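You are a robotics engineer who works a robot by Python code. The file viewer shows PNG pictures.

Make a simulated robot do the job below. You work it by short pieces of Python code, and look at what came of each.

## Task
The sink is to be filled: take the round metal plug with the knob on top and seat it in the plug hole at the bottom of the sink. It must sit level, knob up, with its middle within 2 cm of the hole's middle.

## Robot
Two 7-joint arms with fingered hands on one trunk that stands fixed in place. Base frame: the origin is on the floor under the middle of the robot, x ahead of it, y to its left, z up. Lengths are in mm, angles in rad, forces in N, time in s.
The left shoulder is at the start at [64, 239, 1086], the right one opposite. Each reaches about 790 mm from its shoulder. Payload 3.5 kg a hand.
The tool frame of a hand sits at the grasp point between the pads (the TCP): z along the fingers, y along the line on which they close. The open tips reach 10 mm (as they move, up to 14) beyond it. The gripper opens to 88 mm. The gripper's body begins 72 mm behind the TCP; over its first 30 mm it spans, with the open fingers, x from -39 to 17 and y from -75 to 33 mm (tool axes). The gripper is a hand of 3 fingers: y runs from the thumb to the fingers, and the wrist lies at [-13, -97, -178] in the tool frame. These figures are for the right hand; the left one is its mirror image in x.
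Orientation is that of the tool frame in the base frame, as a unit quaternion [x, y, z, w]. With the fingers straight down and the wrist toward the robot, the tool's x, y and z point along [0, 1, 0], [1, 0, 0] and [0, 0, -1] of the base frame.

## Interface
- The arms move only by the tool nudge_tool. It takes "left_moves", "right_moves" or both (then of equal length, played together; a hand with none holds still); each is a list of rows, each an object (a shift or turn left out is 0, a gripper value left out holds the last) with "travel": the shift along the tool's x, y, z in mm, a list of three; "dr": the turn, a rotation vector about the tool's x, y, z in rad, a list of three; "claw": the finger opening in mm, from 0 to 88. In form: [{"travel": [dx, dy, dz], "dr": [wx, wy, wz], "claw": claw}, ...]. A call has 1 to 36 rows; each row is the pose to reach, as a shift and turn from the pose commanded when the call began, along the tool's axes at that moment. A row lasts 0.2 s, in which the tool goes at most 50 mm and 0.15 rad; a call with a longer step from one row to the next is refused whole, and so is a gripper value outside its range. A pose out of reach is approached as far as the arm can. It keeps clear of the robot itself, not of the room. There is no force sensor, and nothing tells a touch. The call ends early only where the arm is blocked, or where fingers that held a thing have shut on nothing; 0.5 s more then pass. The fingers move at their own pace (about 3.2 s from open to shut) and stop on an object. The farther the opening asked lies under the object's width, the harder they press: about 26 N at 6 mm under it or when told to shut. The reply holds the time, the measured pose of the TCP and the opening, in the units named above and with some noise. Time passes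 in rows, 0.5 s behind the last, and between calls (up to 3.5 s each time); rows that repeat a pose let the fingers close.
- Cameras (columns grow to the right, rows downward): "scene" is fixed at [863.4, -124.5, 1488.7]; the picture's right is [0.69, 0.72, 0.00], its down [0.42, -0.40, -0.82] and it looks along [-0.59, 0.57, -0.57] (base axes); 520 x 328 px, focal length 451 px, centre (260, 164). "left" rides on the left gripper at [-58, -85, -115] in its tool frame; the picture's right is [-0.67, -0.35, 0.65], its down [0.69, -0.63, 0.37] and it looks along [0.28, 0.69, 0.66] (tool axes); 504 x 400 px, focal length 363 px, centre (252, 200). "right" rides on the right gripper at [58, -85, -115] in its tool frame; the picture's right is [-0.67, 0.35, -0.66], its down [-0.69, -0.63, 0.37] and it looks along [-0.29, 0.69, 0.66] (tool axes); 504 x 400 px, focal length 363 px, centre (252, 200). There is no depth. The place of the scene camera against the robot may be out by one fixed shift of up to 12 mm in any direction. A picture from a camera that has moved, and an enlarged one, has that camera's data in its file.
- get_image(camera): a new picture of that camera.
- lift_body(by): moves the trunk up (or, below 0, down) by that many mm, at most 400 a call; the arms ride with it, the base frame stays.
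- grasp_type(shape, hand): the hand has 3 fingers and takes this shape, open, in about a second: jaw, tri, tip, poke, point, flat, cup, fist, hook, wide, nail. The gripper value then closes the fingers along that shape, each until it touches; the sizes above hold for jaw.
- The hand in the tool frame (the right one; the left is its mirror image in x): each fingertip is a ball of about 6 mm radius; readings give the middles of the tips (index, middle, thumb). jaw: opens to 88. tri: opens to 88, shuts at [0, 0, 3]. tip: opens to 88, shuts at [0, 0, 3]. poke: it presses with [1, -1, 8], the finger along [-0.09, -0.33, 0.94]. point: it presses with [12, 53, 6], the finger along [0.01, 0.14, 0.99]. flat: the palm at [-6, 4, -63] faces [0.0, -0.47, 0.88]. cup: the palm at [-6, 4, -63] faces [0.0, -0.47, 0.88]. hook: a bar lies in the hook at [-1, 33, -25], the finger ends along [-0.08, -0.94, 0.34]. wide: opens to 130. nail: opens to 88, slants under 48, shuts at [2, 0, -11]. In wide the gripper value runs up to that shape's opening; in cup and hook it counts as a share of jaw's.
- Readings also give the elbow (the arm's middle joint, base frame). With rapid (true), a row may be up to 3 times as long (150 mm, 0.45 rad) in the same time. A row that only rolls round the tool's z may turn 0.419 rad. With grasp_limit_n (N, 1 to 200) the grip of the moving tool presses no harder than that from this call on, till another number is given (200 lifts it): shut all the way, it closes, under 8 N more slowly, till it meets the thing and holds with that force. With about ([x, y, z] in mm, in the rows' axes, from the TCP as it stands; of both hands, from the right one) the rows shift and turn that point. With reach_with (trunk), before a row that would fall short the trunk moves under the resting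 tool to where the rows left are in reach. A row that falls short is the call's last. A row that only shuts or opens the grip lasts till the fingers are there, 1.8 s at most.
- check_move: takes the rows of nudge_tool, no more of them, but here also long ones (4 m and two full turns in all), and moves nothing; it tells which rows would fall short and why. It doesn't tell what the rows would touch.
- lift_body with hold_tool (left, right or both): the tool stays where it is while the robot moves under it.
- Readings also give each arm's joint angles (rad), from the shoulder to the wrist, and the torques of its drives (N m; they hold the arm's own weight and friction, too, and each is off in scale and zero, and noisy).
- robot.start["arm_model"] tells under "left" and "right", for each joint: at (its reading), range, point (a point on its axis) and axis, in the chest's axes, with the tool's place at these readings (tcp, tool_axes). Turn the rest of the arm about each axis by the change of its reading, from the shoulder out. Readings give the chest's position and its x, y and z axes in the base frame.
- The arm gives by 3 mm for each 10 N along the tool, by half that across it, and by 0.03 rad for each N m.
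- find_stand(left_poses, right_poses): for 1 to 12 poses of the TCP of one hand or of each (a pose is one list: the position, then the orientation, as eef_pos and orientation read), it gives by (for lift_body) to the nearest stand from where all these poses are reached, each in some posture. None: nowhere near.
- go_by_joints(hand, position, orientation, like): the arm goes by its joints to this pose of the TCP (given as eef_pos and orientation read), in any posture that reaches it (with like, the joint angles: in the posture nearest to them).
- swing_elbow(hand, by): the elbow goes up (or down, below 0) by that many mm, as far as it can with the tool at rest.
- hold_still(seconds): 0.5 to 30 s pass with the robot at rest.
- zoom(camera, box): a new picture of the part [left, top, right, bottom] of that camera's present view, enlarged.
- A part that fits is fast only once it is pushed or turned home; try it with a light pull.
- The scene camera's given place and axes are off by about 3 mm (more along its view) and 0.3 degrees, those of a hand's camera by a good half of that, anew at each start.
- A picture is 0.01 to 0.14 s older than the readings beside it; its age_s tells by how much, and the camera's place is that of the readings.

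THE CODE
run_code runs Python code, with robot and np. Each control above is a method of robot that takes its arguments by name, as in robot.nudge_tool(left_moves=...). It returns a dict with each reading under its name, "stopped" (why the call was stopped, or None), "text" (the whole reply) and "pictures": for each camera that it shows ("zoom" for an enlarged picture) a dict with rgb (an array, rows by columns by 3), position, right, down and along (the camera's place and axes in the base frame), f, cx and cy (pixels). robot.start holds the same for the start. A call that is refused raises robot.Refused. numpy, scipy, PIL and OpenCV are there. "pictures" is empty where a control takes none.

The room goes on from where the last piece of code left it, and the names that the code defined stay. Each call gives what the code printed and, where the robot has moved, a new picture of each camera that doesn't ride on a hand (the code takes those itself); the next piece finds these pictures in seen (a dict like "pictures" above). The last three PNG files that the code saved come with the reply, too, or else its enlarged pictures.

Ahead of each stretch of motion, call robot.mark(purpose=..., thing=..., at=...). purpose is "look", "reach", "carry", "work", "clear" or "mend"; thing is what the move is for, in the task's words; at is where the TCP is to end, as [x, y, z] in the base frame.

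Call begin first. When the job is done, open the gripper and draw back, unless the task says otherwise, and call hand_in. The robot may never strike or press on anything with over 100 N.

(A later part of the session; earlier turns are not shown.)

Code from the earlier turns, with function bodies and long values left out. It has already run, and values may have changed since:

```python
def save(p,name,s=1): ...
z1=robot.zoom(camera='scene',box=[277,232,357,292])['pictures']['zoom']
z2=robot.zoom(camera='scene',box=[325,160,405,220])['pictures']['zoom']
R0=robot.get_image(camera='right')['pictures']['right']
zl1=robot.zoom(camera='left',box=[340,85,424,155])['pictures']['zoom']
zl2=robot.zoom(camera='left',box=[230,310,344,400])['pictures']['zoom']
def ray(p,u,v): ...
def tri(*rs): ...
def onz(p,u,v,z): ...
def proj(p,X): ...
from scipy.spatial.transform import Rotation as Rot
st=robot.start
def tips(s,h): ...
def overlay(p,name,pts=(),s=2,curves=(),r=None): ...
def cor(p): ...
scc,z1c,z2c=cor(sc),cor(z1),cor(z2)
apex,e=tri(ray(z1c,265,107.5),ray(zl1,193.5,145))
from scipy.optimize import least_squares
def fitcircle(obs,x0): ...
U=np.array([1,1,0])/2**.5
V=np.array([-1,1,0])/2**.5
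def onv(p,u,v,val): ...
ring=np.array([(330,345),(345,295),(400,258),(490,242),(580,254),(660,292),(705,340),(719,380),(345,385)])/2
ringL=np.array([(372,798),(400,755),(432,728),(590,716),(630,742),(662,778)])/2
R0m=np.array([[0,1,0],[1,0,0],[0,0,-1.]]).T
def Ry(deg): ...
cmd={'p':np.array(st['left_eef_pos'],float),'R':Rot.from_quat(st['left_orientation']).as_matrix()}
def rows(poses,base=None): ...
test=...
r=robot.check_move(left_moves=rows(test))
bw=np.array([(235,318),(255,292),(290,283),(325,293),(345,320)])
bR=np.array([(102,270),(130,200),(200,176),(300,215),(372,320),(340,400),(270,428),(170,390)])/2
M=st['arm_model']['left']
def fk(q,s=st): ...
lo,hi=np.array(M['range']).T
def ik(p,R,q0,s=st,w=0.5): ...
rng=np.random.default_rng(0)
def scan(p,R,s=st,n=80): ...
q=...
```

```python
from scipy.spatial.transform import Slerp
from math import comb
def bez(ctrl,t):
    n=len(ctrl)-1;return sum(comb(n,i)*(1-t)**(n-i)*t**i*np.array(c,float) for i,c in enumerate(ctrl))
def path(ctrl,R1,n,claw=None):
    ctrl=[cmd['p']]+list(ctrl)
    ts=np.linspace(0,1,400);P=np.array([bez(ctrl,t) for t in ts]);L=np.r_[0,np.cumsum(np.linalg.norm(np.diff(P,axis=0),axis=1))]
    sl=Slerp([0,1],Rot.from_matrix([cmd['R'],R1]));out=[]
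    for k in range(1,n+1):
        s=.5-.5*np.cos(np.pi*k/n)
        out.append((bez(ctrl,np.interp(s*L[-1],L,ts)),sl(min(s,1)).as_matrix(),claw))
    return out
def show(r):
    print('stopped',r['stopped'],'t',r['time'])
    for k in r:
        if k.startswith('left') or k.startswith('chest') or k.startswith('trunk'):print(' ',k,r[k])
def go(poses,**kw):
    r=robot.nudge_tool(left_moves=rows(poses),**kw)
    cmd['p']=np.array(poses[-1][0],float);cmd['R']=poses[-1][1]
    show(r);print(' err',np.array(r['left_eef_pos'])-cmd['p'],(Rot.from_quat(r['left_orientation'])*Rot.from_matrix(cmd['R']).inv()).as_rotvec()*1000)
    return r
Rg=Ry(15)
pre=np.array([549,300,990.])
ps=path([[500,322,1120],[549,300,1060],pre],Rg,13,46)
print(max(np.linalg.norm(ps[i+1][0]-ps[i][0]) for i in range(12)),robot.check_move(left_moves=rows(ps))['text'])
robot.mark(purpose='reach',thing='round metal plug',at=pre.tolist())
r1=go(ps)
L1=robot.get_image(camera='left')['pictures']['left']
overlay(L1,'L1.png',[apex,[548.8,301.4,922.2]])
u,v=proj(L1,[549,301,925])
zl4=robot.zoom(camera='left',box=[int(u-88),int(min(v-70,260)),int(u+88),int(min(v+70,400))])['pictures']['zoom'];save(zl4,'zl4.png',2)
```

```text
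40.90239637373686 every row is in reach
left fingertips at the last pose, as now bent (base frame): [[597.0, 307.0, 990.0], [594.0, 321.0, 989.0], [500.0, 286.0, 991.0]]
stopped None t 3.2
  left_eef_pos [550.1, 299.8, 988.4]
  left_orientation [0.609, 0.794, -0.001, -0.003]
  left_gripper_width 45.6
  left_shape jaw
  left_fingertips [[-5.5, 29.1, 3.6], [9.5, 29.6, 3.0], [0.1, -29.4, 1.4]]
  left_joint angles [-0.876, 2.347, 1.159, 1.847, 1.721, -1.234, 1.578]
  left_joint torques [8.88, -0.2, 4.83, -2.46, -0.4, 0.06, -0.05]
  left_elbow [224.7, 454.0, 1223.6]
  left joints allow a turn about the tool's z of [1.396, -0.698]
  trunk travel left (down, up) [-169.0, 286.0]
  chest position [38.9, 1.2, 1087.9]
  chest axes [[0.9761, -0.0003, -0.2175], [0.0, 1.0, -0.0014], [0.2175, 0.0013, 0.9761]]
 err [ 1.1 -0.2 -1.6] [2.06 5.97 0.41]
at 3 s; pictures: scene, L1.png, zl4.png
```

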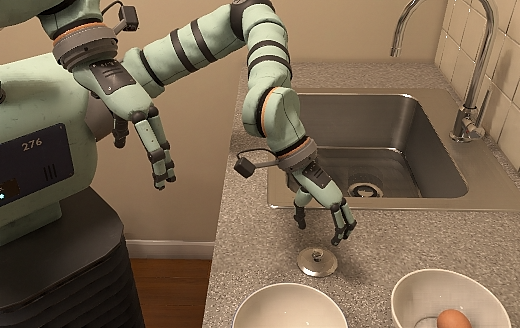

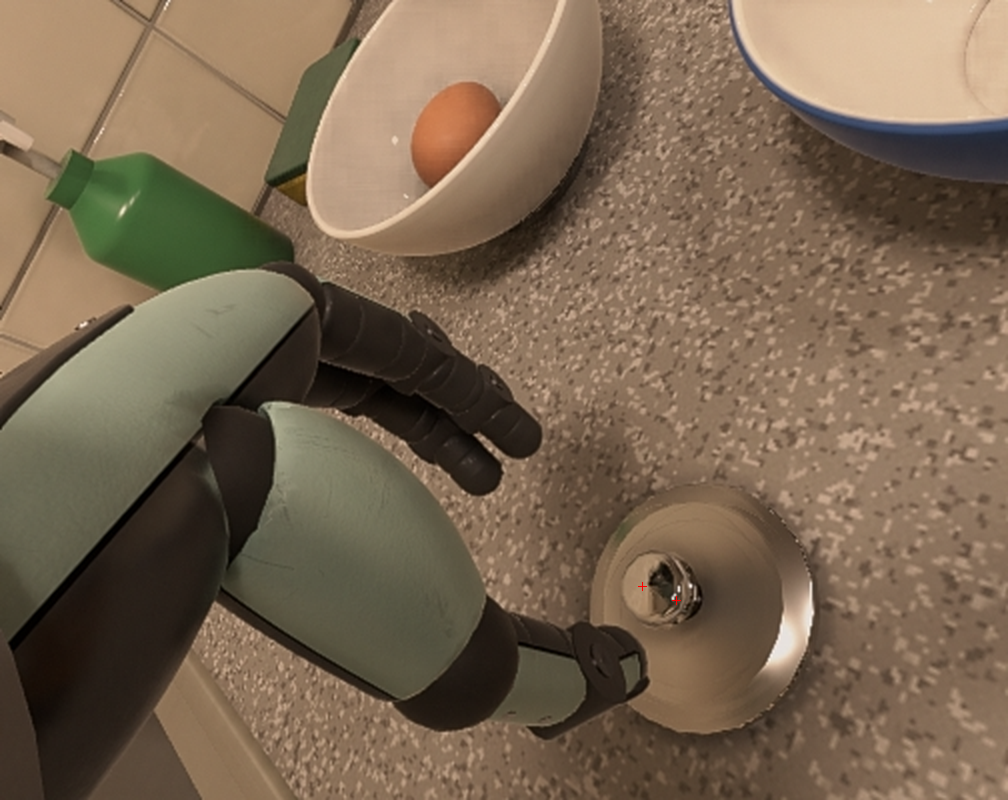

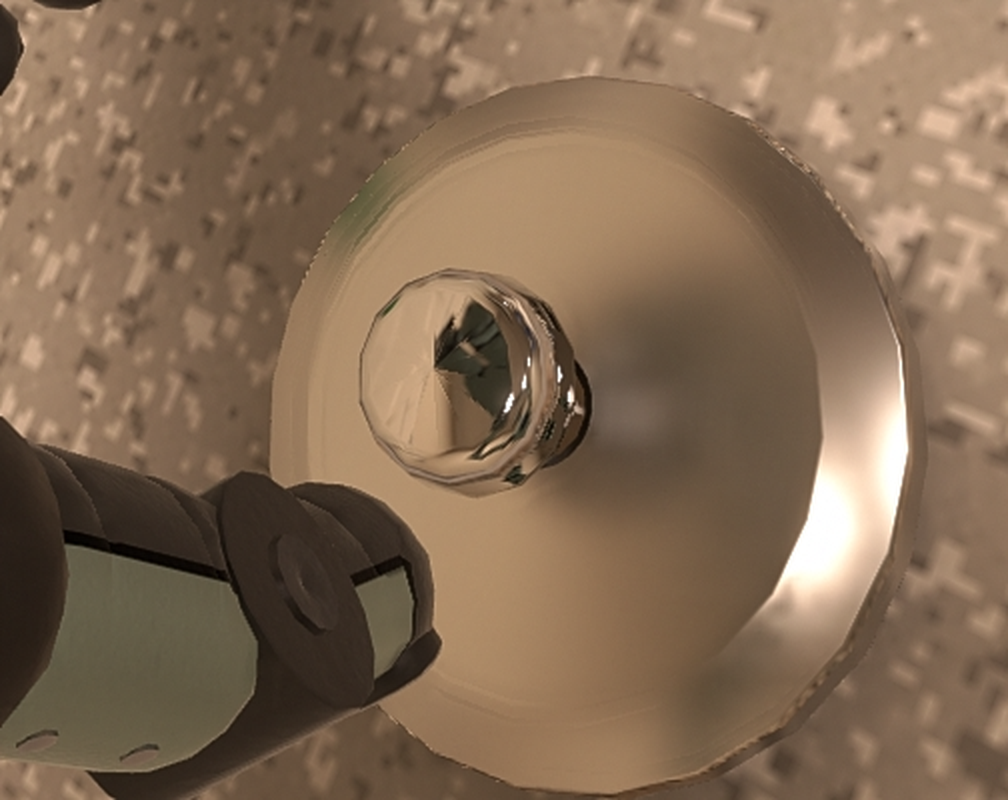

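```python
print(tri(ray(z1c,265,107.5),ray(zl1,193.5,145),ray(zl4,435/2,367/2)))
print(tri(ray(z1c,265,107.5),ray(zl4,435/2,367/2)))
print(tri(ray(zl1,193.5,145),ray(zl4,435/2,367/2)))
ra=robot.zoom(camera='scene',box=[260,205,380,281]);za=cor(ra['pictures']['zoom'])
rb=robot.zoom(camera='left',box=[180,200,400,375]);zb=rb['pictures']['zoom']
print(ra.keys())
T=tips(r1,'left');print(T)
overlay(za,'a.png',T,r=6);overlay(zb,'b.png',T,r=6)
```

```text
(array([549.04, 300.42, 940.32]), [1.9104477879995228, 1.0255327434371864, 0.9552661643084682])
(array([549.36, 300.77, 940.54]), [1.4187722970931105, 1.418772297093005])
(array([549.05, 299.69, 939.42]), [0.134289299411614, 0.13428929941164972])
dict_keys(['stopped', 'text', '4.32 times; it has an f, cx and cy of its own', 'pictures'])
[[579.61 302.04 984.63]
 [576.21 316.65 985.28]
 [521.67 292.28 987.15]]
at 3 s; pictures: a.png, b.png
```

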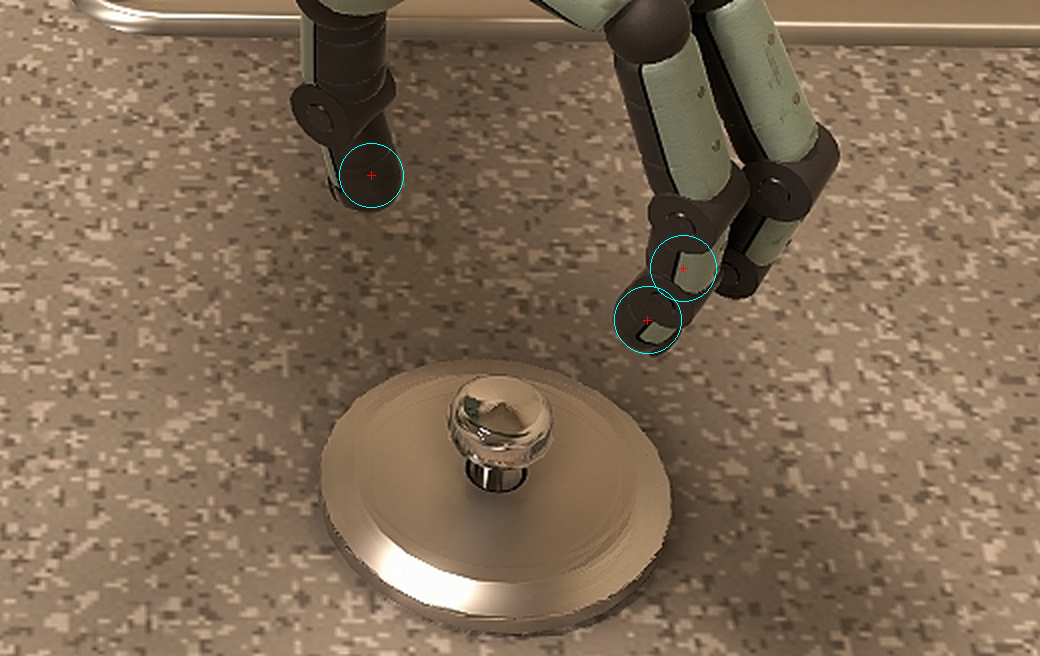

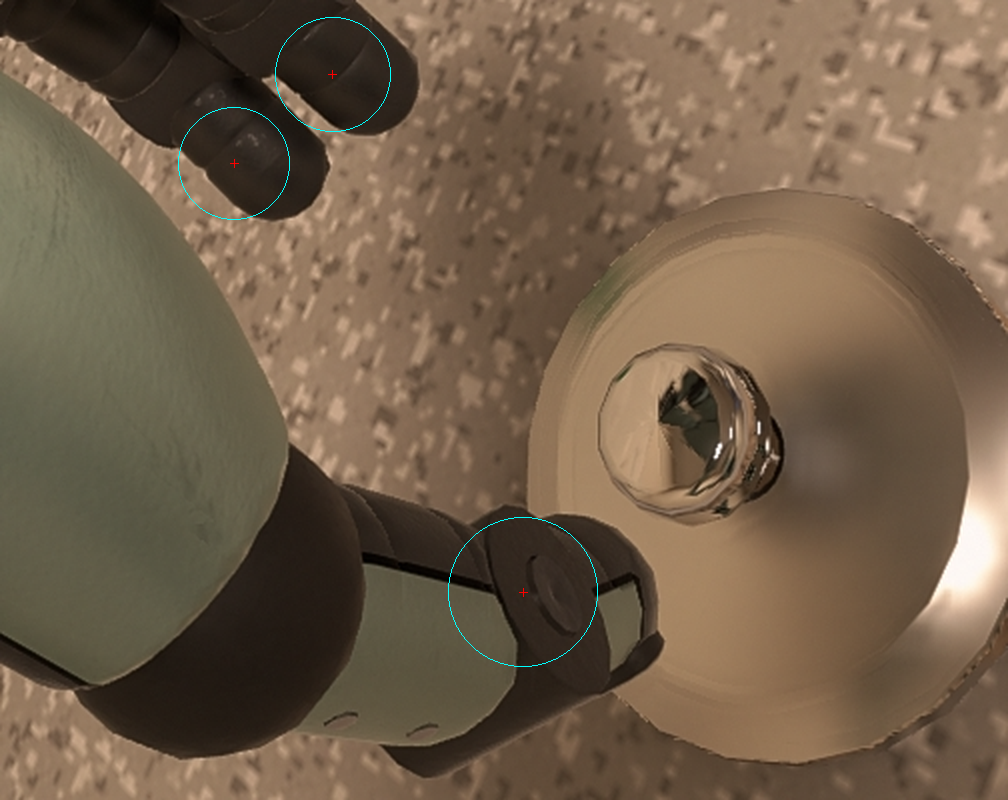

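```python
ax=np.array([549.05,299.7])
def fitrz(p,pts,z0,r0,c=None):
    c=ax if c is None else c
    r=least_squares(lambda x:[np.hypot(*(onz(p,u/2,v/2,x[0])[:2]-c))-x[1] for u,v in pts],[z0,r0]);return r.x,np.std(r.fun)
print('disc edge',fitrz(zl4,[(272,400),(300,290),(400,155),(590,76),(750,120),(870,250),(906,380),(890,530),(830,660),(700,770),(590,795),(440,755)],917,34))
print('disc inner',fitrz(zl4,[(560,130),(700,165),(790,265),(822,430),(790,570),(710,665),(560,705),(420,200)],920,27))
print('stem base',fitrz(zl4,[(578,362),(592,400),(586,432),(570,455),(548,466)],922,6))
print('knob top edge',fitrz(zl4,[(360,365),(375,315),(405,285),(450,269),(510,290),(545,340),(552,400),(525,455),(470,482),(410,470),(372,425)],937,10))
def circ(c,z,r): 
    t=np.linspace(0,2*np.pi,60);return np.c_[c[0]+r*np.cos(t),c[1]+r*np.sin(t),np.full(60,z)]
overlay(zl4,'a.png',curves=[circ(ax,936,10),circ(ax,932,10)])
overlay(zl1,'b.png',curves=[circ(ax,936,10),circ(ax,932,10)])
# tip ball centres in tool frame
Rt=Rot.from_quat(r1['left_orientation']).as_matrix();pt=np.array(r1['left_eef_pos'])
for (u,v),x in zip([(362,80),(275,165),(585,588)],[-5.2,9.2,0]):
    o,d=ray(zb,u/2,v/2);o=Rt.T@(o-pt);d=Rt.T@d;print(o+d*(x-o[0])/d[0])
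```

```text
disc edge (array([917.39,  33.27]), np.float64(0.3096606204198745))
disc inner (array([918.85,  26.81]), np.float64(0.4854606759184991))
stem base (array([921.43,   5.84]), np.float64(0.027646942093233765))
knob top edge (array([936.57,   9.71]), np.float64(0.32680775074973895))
[-5.2  31.9  10.23]
[ 9.2  32.34 10.53]
[  0.   -27.5   11.85]
at 3 s; pictures: a.png, b.png
```

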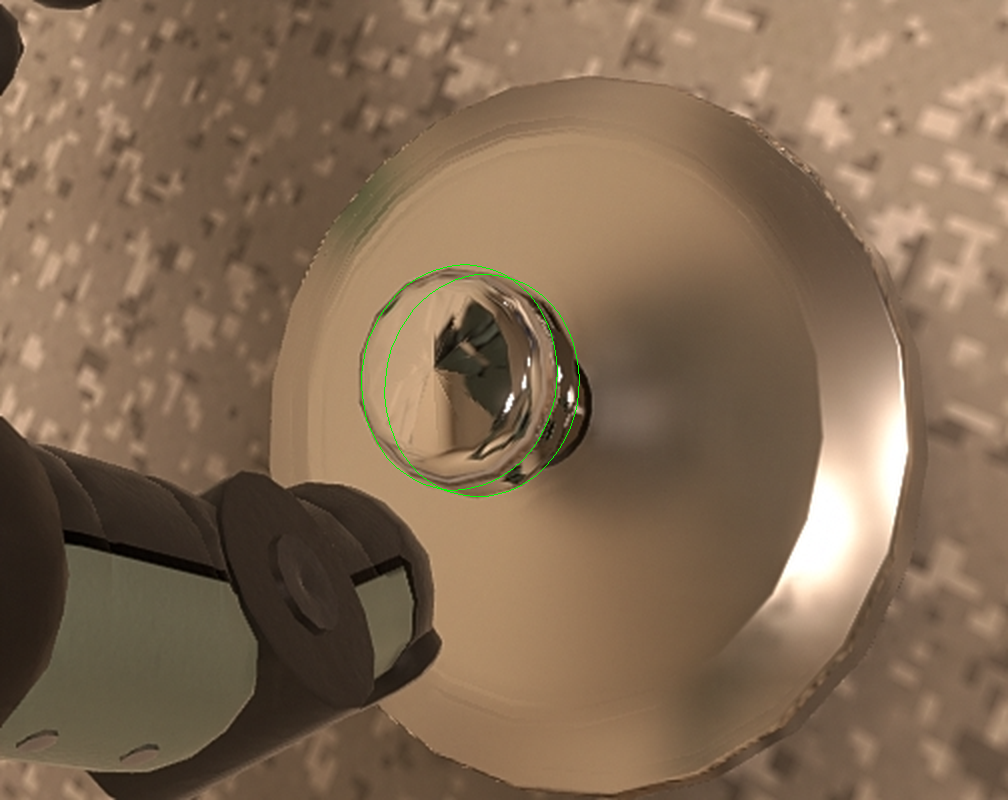

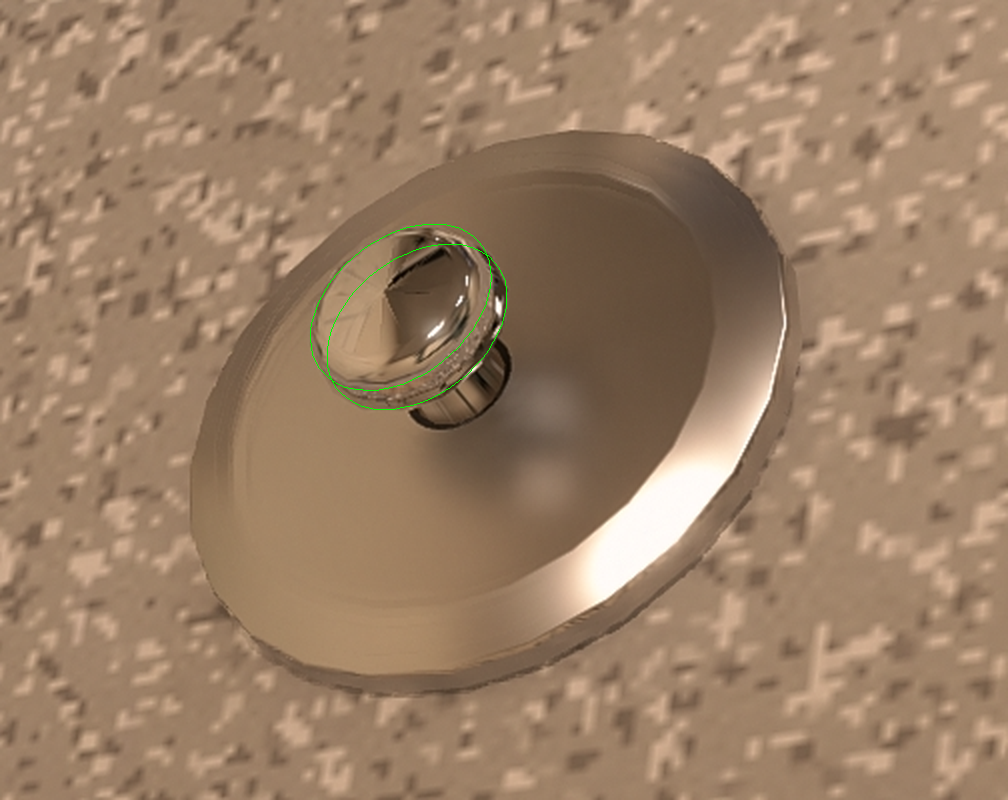

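```python
A=np.array([549.05,299.7,939.42])
o,d=ray(z1c,265,107.5);sh=(A-o)-d*((A-o)@d);print(sh)
def cor2(p):
    q=cor(p);q['position']=q['position']+sh;return q
za2=cor2(ra['pictures']['zoom'])
for s_,h_ in [((370,178),(585,588)),((647,322),(362,80))]:
    X,e=tri(ray(za2,s_[0]/2,s_[1]/2),ray(zb,h_[0]/2,h_[1]/2));print(X,e,Rt.T@(X-pt))
print(zb['position'],zl4['position'],L1['position'],pt+Rt@np.array([-58,-85,-115]))
```

```text
[-0.53 -2.42 -1.61]
[521.09 288.74 984.94] [0.7512467185070585, 0.7512467185067978] [ -3.17 -30.86   3.61]
[578.74 300.06 982.22] [0.14342139037530224, 0.1434213903755024] [-7.2  27.76  6.01]
[ 482.6  219.1 1103.1] [ 482.6  219.1 1103.1] [ 482.6  219.1 1103.1] [ 483.73  221.51 1103.64]
at 3 s; pictures: none, as the robot has not moved
```

```python
gp=np.array([549,300.6,937.8])
robot.mark(purpose='reach',thing='round metal plug',at=gp.tolist())
ps=path([gp],Rg,5,34)+[(gp,Rg,0)]
r2=go(ps,grasp_limit_n=15)
print(r2['text'][:300])
zb=robot.zoom(camera='left',box=[180,190,400,365])['pictures']['zoom']
za=cor2(robot.zoom(camera='scene',box=[260,210,380,286])['pictures']['zoom'])
overlay(za,'a.png',curves=[circ(ax,917.4,33.3)]);overlay(zb,'b.png',curves=[circ(ax,917.4,33.3)])
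```

```text
stopped None t 6.9
  left_eef_pos [548.8, 298.7, 940.1]
  left_orientation [0.608, 0.794, -0.001, -0.003]
  left_gripper_width 14.3
  left_shape jaw
  left_fingertips [[-5.0, 10.7, 3.0], [10.5, 12.0, 3.4], [-0.5, -13.6, 1.9]]
  left_joint angles [-0.92, 2.386, 1.058, 1.881, 1.566, -1.103, 1.667]
  left_joint torques [9.35, -1.08, 5.05, -2.17, -0.37, -0.01, 0.1]
  left_elbow [233.9, 449.5, 1219.1]
  left joints allow a turn about the tool's z of [1.396, -0.698]
  trunk travel left (down, up) [-169.0, 286.0]
  chest position [38.2, 2.6, 1088.9]
  chest axes [[0.9762, -0.0003, -0.2167], [0.0, 1.0, -0.0013], [0.2167, 0.0013, 0.9762]]
 err [-0.2 -1.9  2.3] [2.07 5.98 2.  ]
time: 6.9
left_eef_pos: [548.8, 298.7, 940.1]
left_orientation: [0.608, 0.794, -0.001, -0.003]
left_gripper_width: 14.3
left_shape: jaw
left_fingertips: [[-5.0, 10.7, 3.0], [10.5, 12.0, 3.4], [-0.5, -13.6, 1.9]]
left_joint angles: [-0.92, 2.386, 1.058, 1.881, 1.566, -1.103, 1.667]
left_joint torques
at 7 s; pictures: scene, a.png, b.png
```

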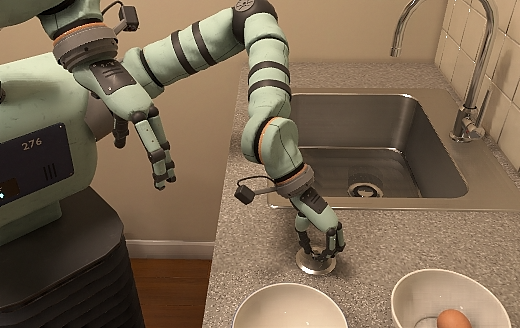

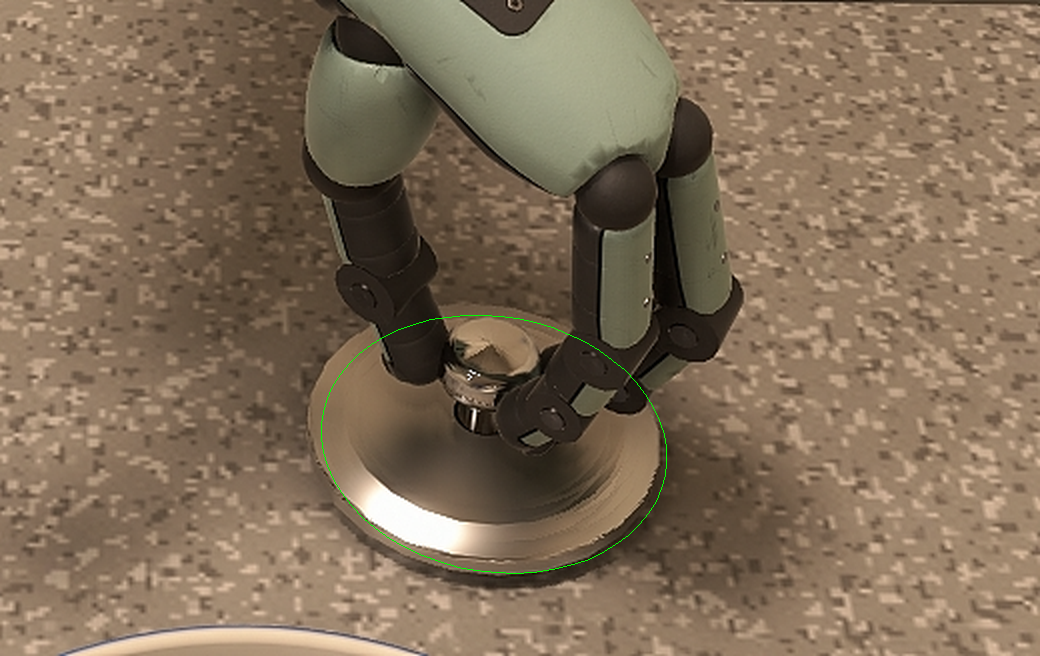

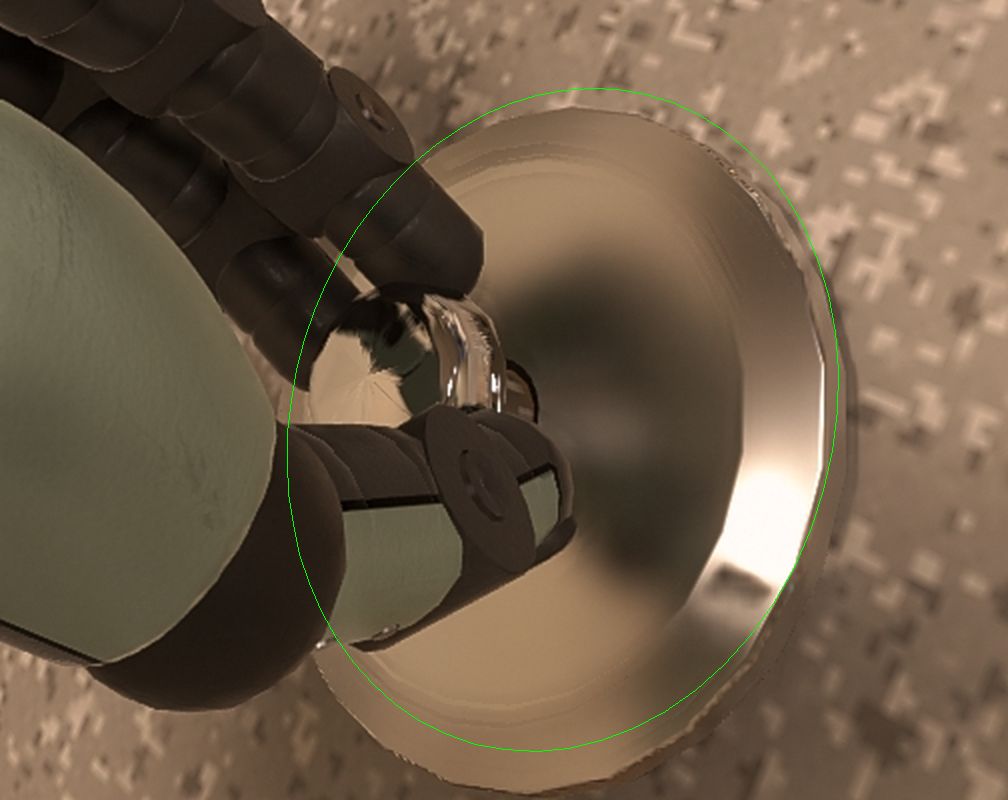

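```python
def plugfit(obs,x0):
    # x: centre of disc edge circle (3), tilt (2); obs: (pic, pts2x, height over the edge, radius)
    def res(x):
        n=np.array([x[3],x[4],1]);n/=np.linalg.norm(n);out=[]
        for p,pts,h,r in obs:
            c=x[:3]+n*h
            for u,v in pts:
                o,d=ray(p,u/2,v/2);X=o+d*((c-o)@n)/(d@n)
                if r==0: out+=list(2*(X-c)[:2])
                else: out.append(np.linalg.norm(X-c)-r)
        return out
    r=least_squares(res,x0);return r.x[:3],np.degrees(r.x[3:]),np.std(r.fun)
eb=[(420,163),(490,123),(570,106),(650,117),(720,158),(780,230),(822,360),(820,470),(795,580),(750,670),(690,740),(620,780),(540,793),(450,780),(380,740),(325,675)]
ea=[(308,415),(325,360),(360,328),(470,304),(560,322),(660,440),(640,500),(590,545),(510,562),(420,548),(345,500)]
ob=[(zb,eb,0,33.3),(zb,[(368,378)],22,0),(zb,[(510,360),(530,380),(539,410)],4,5.85)]
f1=plugfit(ob,[547,299,919,0,0]);print(f1)
f2=plugfit(ob+[(za,ea,0,33.3),(za,[(492,342)],22,0)],[547,299,919,0,0]);print(f2)
def camR(p): return np.array([p['right'],p['down'],p['along']]).T
print(zb['position']-Rg@np.array([-59,-85,-115]))
Rd=Ry(50)
over=np.array([384,709,850.])
def poly(ctrl,R1,n,claw=None): return path(ctrl,R1,n,claw)
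ps=path([[549,300.6,1050],[520,400,1010],[400,640,1010],[384,709,1000],over],Rd,26)
for p,R,c in ps: print(p,round(p@U),round(p@V))
print(max(np.linalg.norm(ps[i+1][0]-ps[i][0]) for i in range(len(ps)-1)))
print(robot.check_move(left_moves=rows(ps+[([384,709,z],Rd,None) for z in (830,810,790,770,760)]))['text'])
```

```text
(array([544.99, 299.84, 921.28]), array([-0.5 ,  2.01]), np.float64(0.2226149928476384))
(array([546.02, 300.57, 919.09]), array([0.14, 0.66]), np.float64(0.8710809253520744))
[547.33 298.89 940.4 ]
[549.   300.61 939.89] 601 -176
[548.93 300.84 946.11] 601 -175
[548.59 301.94 956.32] 601 -174
[547.43 305.47 969.97] 603 -171
[544.37 314.26 985.12] 607 -163
[538.48 330.21 997.76] 614 -147
[ 530.2   351.64 1005.88] 624 -126
[ 520.24  376.53 1010.4 ] 634 -102
[ 509.06  403.81 1012.46] 645 -74
[ 496.94  432.89 1012.75] 657 -45
[ 484.13  463.26 1011.68] 670 -15
[ 470.88  494.47 1009.43] 683 17
[ 457.44  526.04 1006.03] 695 49
[ 444.08  557.48 1001.34] 708 80
[431.09 588.25 995.08] 721 111
[418.81 617.69 986.73] 733 141
[407.68 644.93 975.53] 744 168
[398.32 668.58 960.56] 754 191
[391.45 686.73 941.63] 762 209
[387.35 698.29 920.58] 768 220
[385.32 704.45 900.32] 771 226
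[384.45 707.33 882.71] 772 228
[384.12 708.52 868.58] 773 229
[384.02 708.91 858.31] 773 230
[384.   708.99 852.09] 773 230
[384. 709. 850.] 773 230
34.483815349598885
every row is in reach
left fingertips at the last pose, as now bent (base frame): [[393.0, 713.0, 760.0], [383.0, 724.0, 760.0], [374.0, 698.0, 761.0]]
at 7 s; pictures: scene
```

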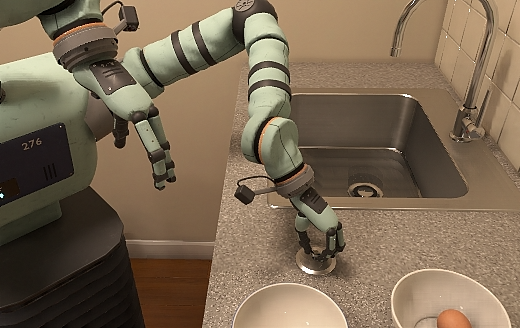

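```python
def uvz(u,v,z): return U*u+V*v+np.array([0,0,z])
over=np.array([384,708,845.])
ps=path([[549,300.6,1045],uvz(620,-80,1005),uvz(670,150,1000),uvz(755,229,930),over],Rd,24)
# clearance of spout tip from the hand's outline
hand=np.array([[0,35,-45],[0,33,-72],[0,15,-110],[0,-20,-160],[13,-50,-200]])
sp=np.array([394,719,1117.])
print('spout',min(np.linalg.norm(p+hand@R.T-sp,axis=1).min() for p,R,c in ps),'rim',[(round(p@V),round(p[2])) for p,R,c in ps if -90<p@V<90])
print(max(np.linalg.norm(ps[i+1][0]-ps[i][0]) for i in range(len(ps)-1)))
ck=robot.check_move(left_moves=rows(ps+[([384,708,z],Rd,None) for z in (830,810,790,770,760)]))['text'];print(ck)
if ck.startswith('every'):
    robot.mark(purpose='carry',thing='round metal plug',at=over.tolist())
    r3=go(ps)
    L3=robot.get_image(camera='left')['pictures']['left'];save(L3,'L3.png',2)
    zb3=robot.zoom(camera='left',box=[230,200,470,390])['pictures']['zoom'];save(zb3,'b.png',2)
    za3=cor2(robot.zoom(camera='scene',box=[305,130,425,206])['pictures']['zoom']);save(za3,'a.png',2)
```

```text
spout 83.49150408738186 rim [(-82, 1005), (-51, 1003), (-19, 1000), (14, 994), (47, 987), (79, 979)]
35.58798543944992
every row is in reach
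left fingertips at the last pose, as now bent (base frame): [[393.0, 712.0, 760.0], [383.0, 723.0, 760.0], [374.0, 697.0, 761.0]]
stopped None t 12.2
  left_eef_pos [383.5, 706.9, 847.6]
  left_orientation [0.341, 0.94, 0.001, -0.002]
  left_gripper_width 14.5
  left_shape jaw
  left_fingertips [[-5.0, 10.7, 3.0], [9.5, 11.1, 3.2], [-0.5, -13.6, 1.9]]
  left_joint angles [-0.576, 1.587, 0.468, 1.482, 1.431, -0.939, 1.131]
  left_joint torques [2.03, 8.82, 5.6, -0.83, -0.32, 0.13, 0.04]
  left_elbow [51.3, 541.9, 1106.6]
  left joints allow a turn about the tool's z of [1.571, -1.396]
  trunk travel left (down, up) [-169.0, 286.0]
  chest position [36.9, 2.3, 1087.9]
  chest axes [[0.9763, -0.0005, -0.2164], [0.0, 1.0, -0.0023], [0.2164, 0.0023, 0.9763]]
 err [-0.5 -1.1  2.6] [3.25 3.07 2.13]
at 12 s; pictures: scene, L3.png, b.png, a.png
```

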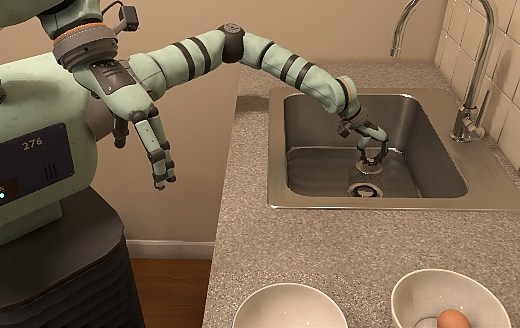

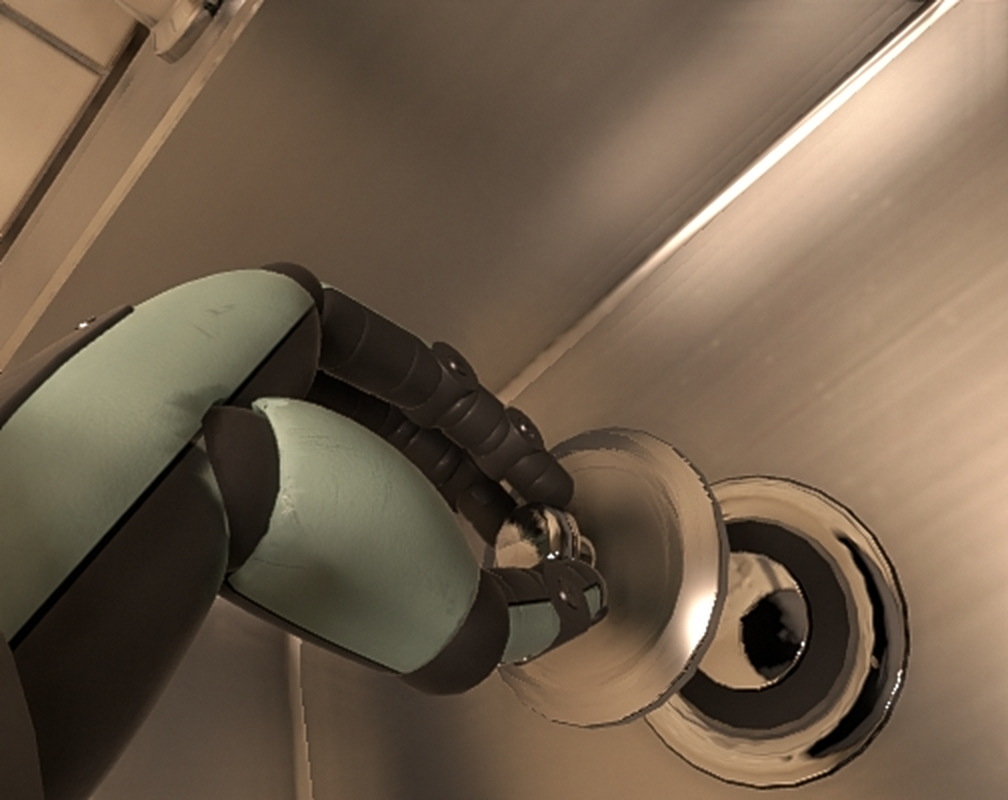

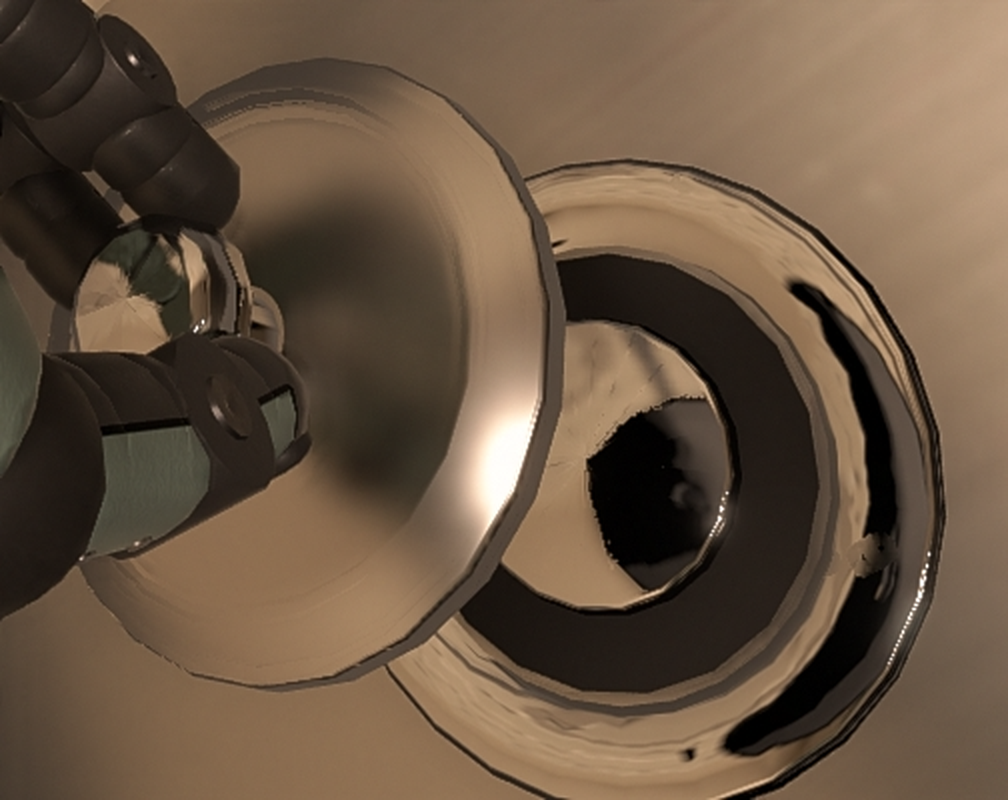

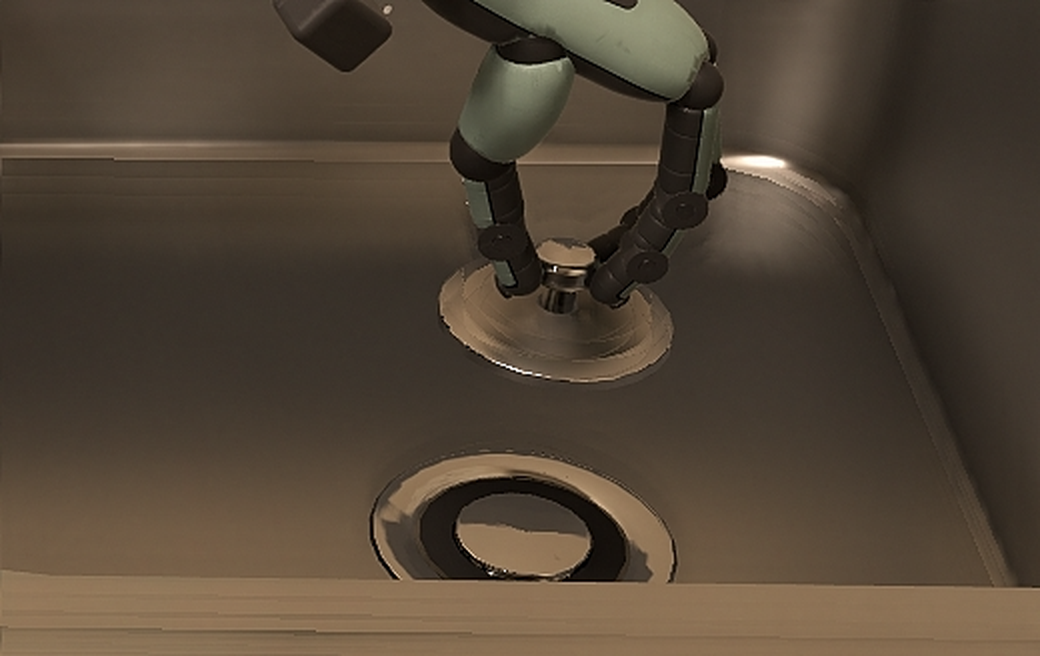

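```python
eb3=[(190,104),(250,72),(325,58),(400,73),(460,110),(500,170),(530,240),(546,310),(542,400),(515,495),(470,575),(410,635),(340,675),(270,688),(195,675),(130,637),(85,580)]
ea3=[(440,305),(447,279),(470,264),(650,289),(668,310),(673,335),(660,360),(625,377),(580,381),(520,372),(470,347),(448,325)]
ob=[(zb3,eb3,0,33.3),(zb3,[(127,298)],22,0),(zb3,[(255,286),(275,303),(284,335)],4,5.85)]
f1=plugfit(ob,[382,706,828,0,0]);print(f1)
f2=plugfit(ob+[(za3,ea3,0,33.3),(za3,[(567,250)],22,0)],[382,706,828,0,0]);print(f2)
f3=plugfit([(za3,ea3,0,33.3),(za3,[(567,250)],22,0)],[382,706,828,0,0]);print(f3)
print('apex',tri(ray(zb3,127/2,298/2),ray(za3,567/2,250/2)))
z22=cor2(z2)
print('drain centre',tri(ray(zb3,587/2,460/2),ray(z22,527/2,344/2)))
ring3=np.array([(530,178),(625,159),(750,190),(840,260),(912,360),(945,500),(930,600),(880,700),(790,780),(500,778),(430,725),(387,668)])/2
print('outer',fitcircle([(z22,ring),(zb3,ring3)],[384,710,745,45]))
print('outer, hand only',fitcircle([(zl2,ringL),(zb3,ring3)],[384,710,745,45]))
dk3=np.array([(560,260),(612,254),(690,272),(755,325),(800,400),(818,490),(803,570),(765,640),(690,685),(610,692),(535,675),(465,615)])/2
dks=np.array([(393,345),(410,305),(450,284),(510,277),(580,289),(635,322),(655,370),(645,402),(410,388)])/2
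print('dark',fitcircle([(z22,dks),(zb3,dk3)],[384,710,745,30]))
c3=np.array([(570,322),(620,322),(675,345),(715,400),(730,470),(715,535),(675,585),(620,608),(560,603),(505,570)])/2
cs=np.array([(439,340),(455,311),(515,295),(575,309),(610,355),(595,388),(535,402),(470,385)])/2
print('cap',fitcircle([(z22,cs),(zb3,c3)],[384,710,745,20]))
print('tcp by cam',zb3['position']-Rd@np.array([-59,-85,-115]))
```

```text
(array([380.2 , 707.67, 828.39]), array([0.16, 1.62]), np.float64(0.2046052120721378))
(array([380.62, 710.68, 824.22]), array([ 0.63, -0.03]), np.float64(0.7609124003670917))
(array([389.5 , 695.39, 835.25]), array([-0.33,  1.76]), np.float64(0.30415661354534884))
apex (array([380.54, 711.6 , 846.07]), [0.5306676890212936, 0.5306676890211934])
drain centre (array([381.76, 711.74, 742.27]), [0.44768751988527683, 0.4476875198851003])
outer (array([381.69, 712.12, 737.69,  46.54]), np.float64(0.38790683672950593))
outer, hand only (array([382.43, 714.08, 733.85,  48.12]), np.float64(0.9509365623499731))
dark (array([381.69, 711.83, 738.7 ,  31.49]), np.float64(0.5059530154654941))
cap (array([381.75, 711.77, 741.23,  20.73]), np.float64(0.3108866195590817))
tcp by cam [382.24 707.34 847.3 ]
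at 12 s; pictures: none, as the robot has not moved
```

```python
import cv2
def samp(p,X):
    uv=proj(p,X).astype('float32');g=np.asarray(p['rgb']).astype('float32').mean(2)
    ok=(uv[...,0]>1)&(uv[...,0]<g.shape[1]-2)&(uv[...,1]>1)&(uv[...,1]<g.shape[0]-2)
    im=cv2.remap(g,uv[...,0]-.5,uv[...,1]-.5,cv2.INTER_LINEAR)
    im=cv2.GaussianBlur(im,(0,0),1)-cv2.GaussianBlur(im,(0,0),8)
    return im,ok
xs,ys=np.meshgrid(np.arange(489,609,.3),np.arange(240,360,.3))
rr=np.hypot(xs-552,ys-301)>42
def sweep(pa,pb):
    for z in (906,909,912,915):
        X=np.stack([xs,ys,np.full_like(xs,z)],-1)
        a,oa=samp(pa,X);b,ob_=samp(pb,X);m=oa&ob_&rr
        s,resp=cv2.phaseCorrelate((a*m).astype('float64'),(b*m).astype('float64'))
        F=np.fft.fftshift(np.fft.ifft2(np.fft.fft2(b*m)*np.conj(np.fft.fft2(a*m))).real);i=np.unravel_index(F.argmax(),F.shape)
        print(z,(np.array(i)[::-1]-200)*.3,F.max()/np.sqrt(((a*m)**2).sum()*((b*m)**2).sum()))
sweep(zl1,zl4);print();sweep(zl1,cor2(z1));print();sweep(zl4,cor2(z1))
tg=np.array([385,709,768.])
print(robot.check_move(left_moves=rows(path([tg],Rd,8)))['text'])
```

```text
906 [-2.7  4.2] 0.18274549
909 [-1.5  2.1] 0.23509553
912 [0.  0.3] 0.34148133
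915 [ 1.2 -1.2] 0.2653752

906 [-8.7  5.7] 0.3055619
909 [-4.5  3. ] 0.3708484
912 [-0.3  0.3] 0.5070896
915 [ 3.9 -2.4] 0.43852845

906 [-6.   1.8] 0.24694291
909 [-3.   0.9] 0.34308943
912 [0.  0.3] 0.37393183
915 [3. 0.] 0.27279302
every row is in reach
left fingertips at the last pose, as now bent (base frame): [[394.0, 713.0, 768.0], [385.0, 724.0, 768.0], [375.0, 698.0, 769.0]]
at 12 s; pictures: scene
```

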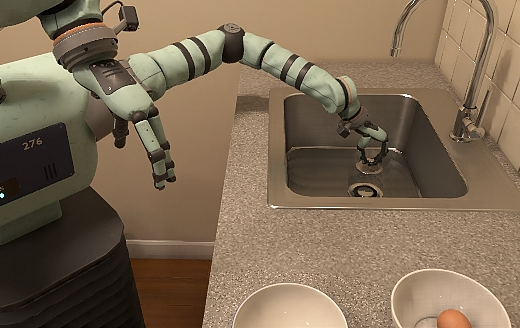

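```python
tg=np.array([385,708.8,765.5])
ps=path([tg],Rd,9)
ck=robot.check_move(left_moves=rows(ps))['text'];print(ck)
assert ck.startswith('every')
robot.mark(purpose='carry',thing='round metal plug',at=tg.tolist())
r4=go(ps)
zb4=robot.zoom(camera='left',box=[200,185,440,375])['pictures']['zoom'];save(zb4,'b.png',2)
za4=cor2(robot.zoom(camera='scene',box=[325,160,405,220])['pictures']['zoom']);save(za4,'a.png',2)
print('tcp by cam',zb4['position']-Rd@np.array([-59,-85,-115]))
```

```text
every row is in reach
left fingertips at the last pose, as now bent (base frame): [[394.0, 713.0, 765.0], [385.0, 723.0, 765.0], [375.0, 698.0, 766.0]]
stopped None t 14.5
  left_eef_pos [383.7, 707.8, 768.8]
  left_orientation [0.342, 0.94, 0.001, -0.002]
  left_gripper_width 14.5
  left_shape jaw
  left_fingertips [[-5.0, 10.7, 3.2], [10.2, 11.3, 3.0], [-0.6, -14.9, 1.6]]
  left_joint angles [-0.271, 1.529, 0.04, 1.41, 1.253, -0.785, 1.187]
  left_joint torques [3.12, 11.27, 5.05, -0.92, -0.32, 0.16, 0.08]
  left_elbow [67.5, 543.0, 1066.7]
  left joints allow a turn about the tool's z of [0.175, -1.92]
  trunk travel left (down, up) [-169.0, 286.0]
  chest position [37.0, 2.3, 1087.4]
  chest axes [[0.9762, -0.0005, -0.2171], [0.0, 1.0, -0.0023], [0.2171, 0.0022, 0.9762]]
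 err [-1.3 -1.   3.3] [3.25 3.07 0.25]
tcp by cam [383.24 706.64 767.9 ]
at 14 s; pictures: scene, b.png, a.png
```

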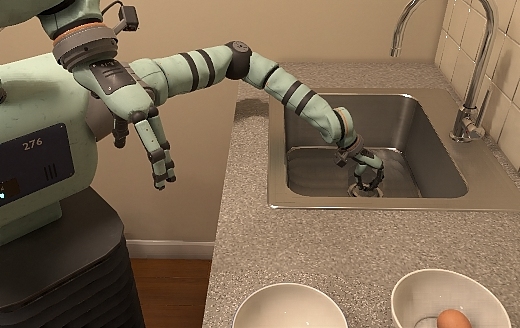

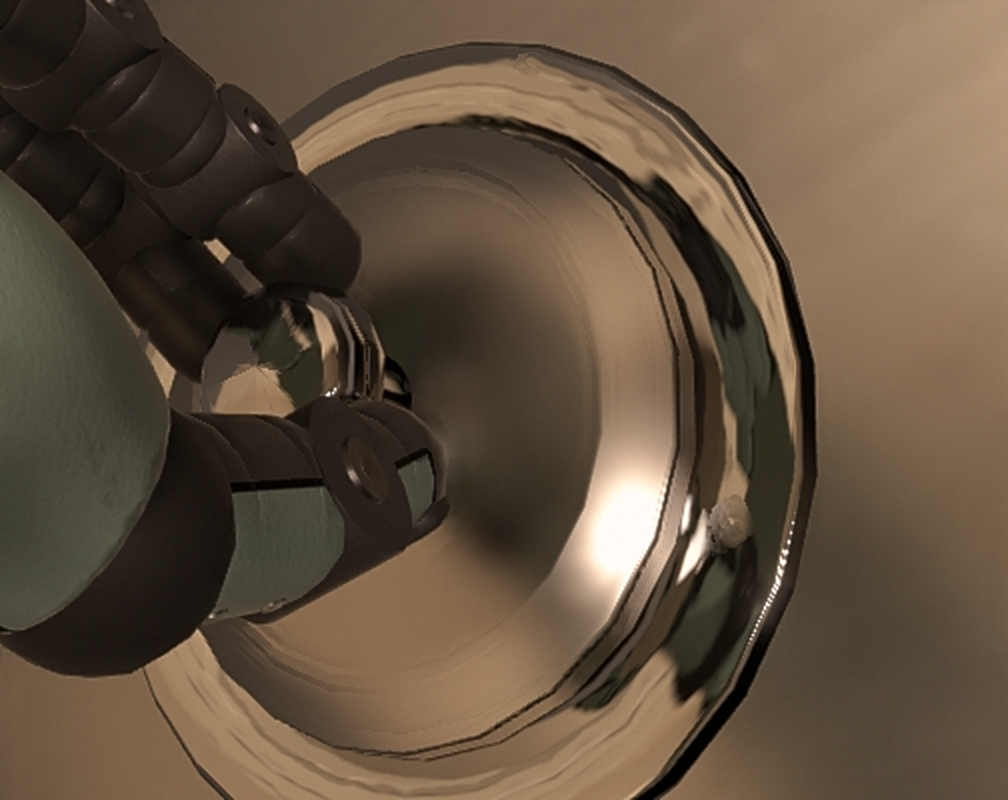

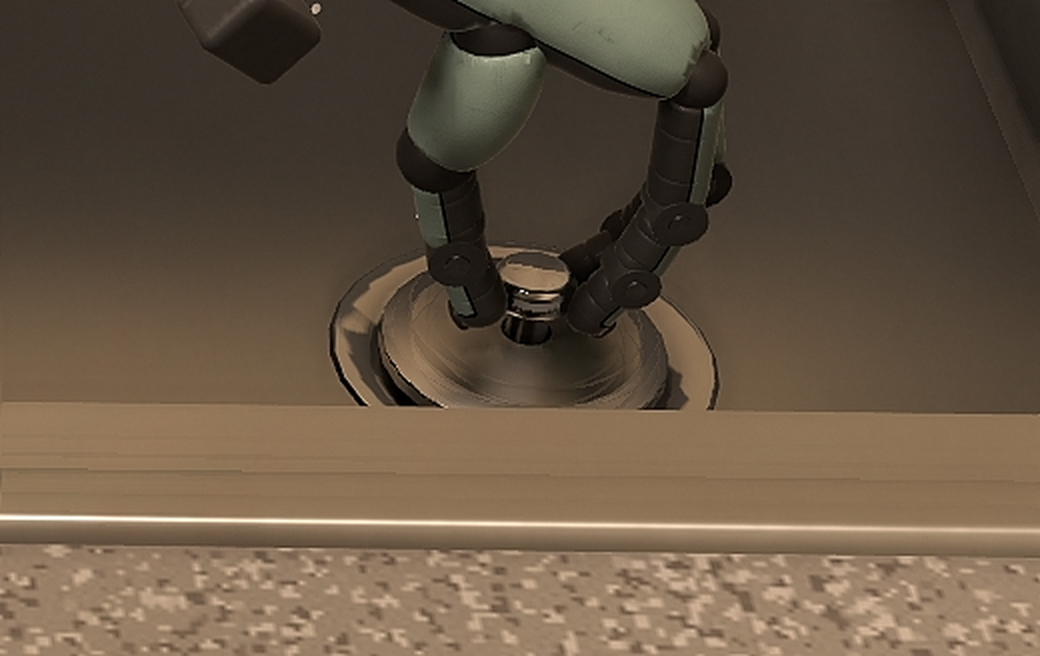

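```python
print('apex',tri(ray(zb4,256/2,365/2),ray(za4,535/2,270/2)))
eb4=[(315,172),(380,140),(450,125),(530,140),(590,180),(630,230),(660,290),(678,360),(677,450),(650,550),(605,630),(545,697),(470,742),(400,754),(325,742),(260,702),(215,648)]
ea4=[(381,330),(392,298),(420,274),(645,314),(662,340),(667,365),(655,395),(440,397),(405,375),(386,350)]
ob=[(zb4,eb4,0,34),(zb4,[(256,365)],22.4,0)]
print(plugfit(ob,[382,710,745,0,0]))
print(plugfit(ob+[(za4,ea4,0,34),(za4,[(535,270)],22.4,0)],[382,710,745,0,0]))
ring4=np.array([(285,122),(350,75),(480,42),(545,45),(660,93),(740,170),(790,265),(815,380),(817,470),(795,590),(750,695),(670,795),(225,795),(180,740),(147,675)])/2
print('ring',fitcircle([(z22,ring),(zb4,ring4)],[384,710,745,45]))
print('ring hand',fitcircle([(zb3,ring3),(zb4,ring4)],[384,710,745,45]))
for p,uv in ((zb3,(127,298)),(zb4,(256,365)),(zb3,(325,58)),(zb4,(450,125))): print((uv[0]/2-p['cx'])/p['f']*150,(uv[1]/2-p['cy'])/p['f']*150)
```

```text
apex (array([381.4 , 711.57, 765.31]), [0.5130747954352242, 0.5130747954350667])
(array([381.15, 708.62, 745.97]), array([0.33, 1.81]), np.float64(0.15968315910139397))
(array([381.56, 710.57, 743.43]), array([0.15, 1.16]), np.float64(0.723316735611969))
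ring (array([381.73, 711.99, 737.8 ,  46.83]), np.float64(0.5935083526175264))
ring hand (array([381.43, 711.52, 738.91,  46.76]), np.float64(0.3458554245424535))
3.4059587872424197 29.236120225751414
3.7012731329570805 29.629872686704292
22.89670560441003 5.610972568578553
22.798267489171806 6.004725029531434
at 14 s; pictures: none, as the robot has not moved
```

```python
tg2=tg+[0,0,-2.5]
robot.mark(purpose='carry',thing='round metal plug',at=tg2.tolist())
r5=go([(tg2,Rd,None)])
za5=cor2(robot.zoom(camera='scene',box=[325,160,405,220])['pictures']['zoom']);save(za5,'c.png',2)
robot.mark(purpose='clear',thing='round metal plug',at=tg2.tolist())
r6=go([(tg2,Rd,42)])
zb6=robot.zoom(camera='left',box=[200,185,440,375])['pictures']['zoom'];save(zb6,'b.png',2)
za6=cor2(robot.zoom(camera='scene',box=[325,160,405,220])['pictures']['zoom']);save(za6,'a.png',2)
```

```text
stopped None t 14.9
  left_eef_pos [384.5, 707.7, 768.3]
  left_orientation [0.341, 0.94, 0.0, -0.003]
  left_gripper_width 14.9
  left_shape jaw
  left_fingertips [[-5.0, 10.7, 3.2], [8.8, 11.8, 3.6], [-0.6, -14.9, 1.6]]
  left_joint angles [-0.26, 1.525, 0.033, 1.405, 1.251, -0.785, 1.183]
  left_joint torques [2.21, 10.87, 4.4, -0.62, -0.29, 0.04, 0.05]
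  left_elbow [65.1, 540.7, 1067.4]
  left joints allow a turn about the tool's z of [0.175, -1.92]
  trunk travel left (down, up) [-169.0, 286.0]
  chest position [36.9, 2.2, 1087.4]
  chest axes [[0.9762, -0.0005, -0.217], [0.0, 1.0, -0.0022], [0.217, 0.0021, 0.9762]]
 err [-0.5 -1.1  5.3] [2.05 5.64 2.13]
stopped None t 16.4
  left_eef_pos [384.7, 707.5, 765.8]
  left_orientation [0.342, 0.94, 0.0, -0.001]
  left_gripper_width 40.9
  left_shape jaw
  left_fingertips [[-5.1, 27.0, 2.8], [8.8, 26.7, 3.5], [-0.1, -26.7, 2.5]]
  left_joint angles [-0.258, 1.524, 0.031, 1.405, 1.248, -0.785, 1.185]
  left_joint torques [2.24, 11.87, 4.84, -0.73, -0.35, 0.12, 0.11]
  left_elbow [67.3, 542.5, 1066.7]
  left joints allow a turn about the tool's z of [0.175, -1.92]
  trunk travel left (down, up) [-169.0, 286.0]
  chest position [37.1, 2.3, 1087.4]
  chest axes [[0.9761, -0.0005, -0.2171], [0.0, 1.0, -0.0023], [0.2171, 0.0022, 0.9761]]
 err [-0.3 -1.3  2.8] [0.68 1.88 0.25]
at 16 s; pictures: scene, c.png, b.png, a.png
```

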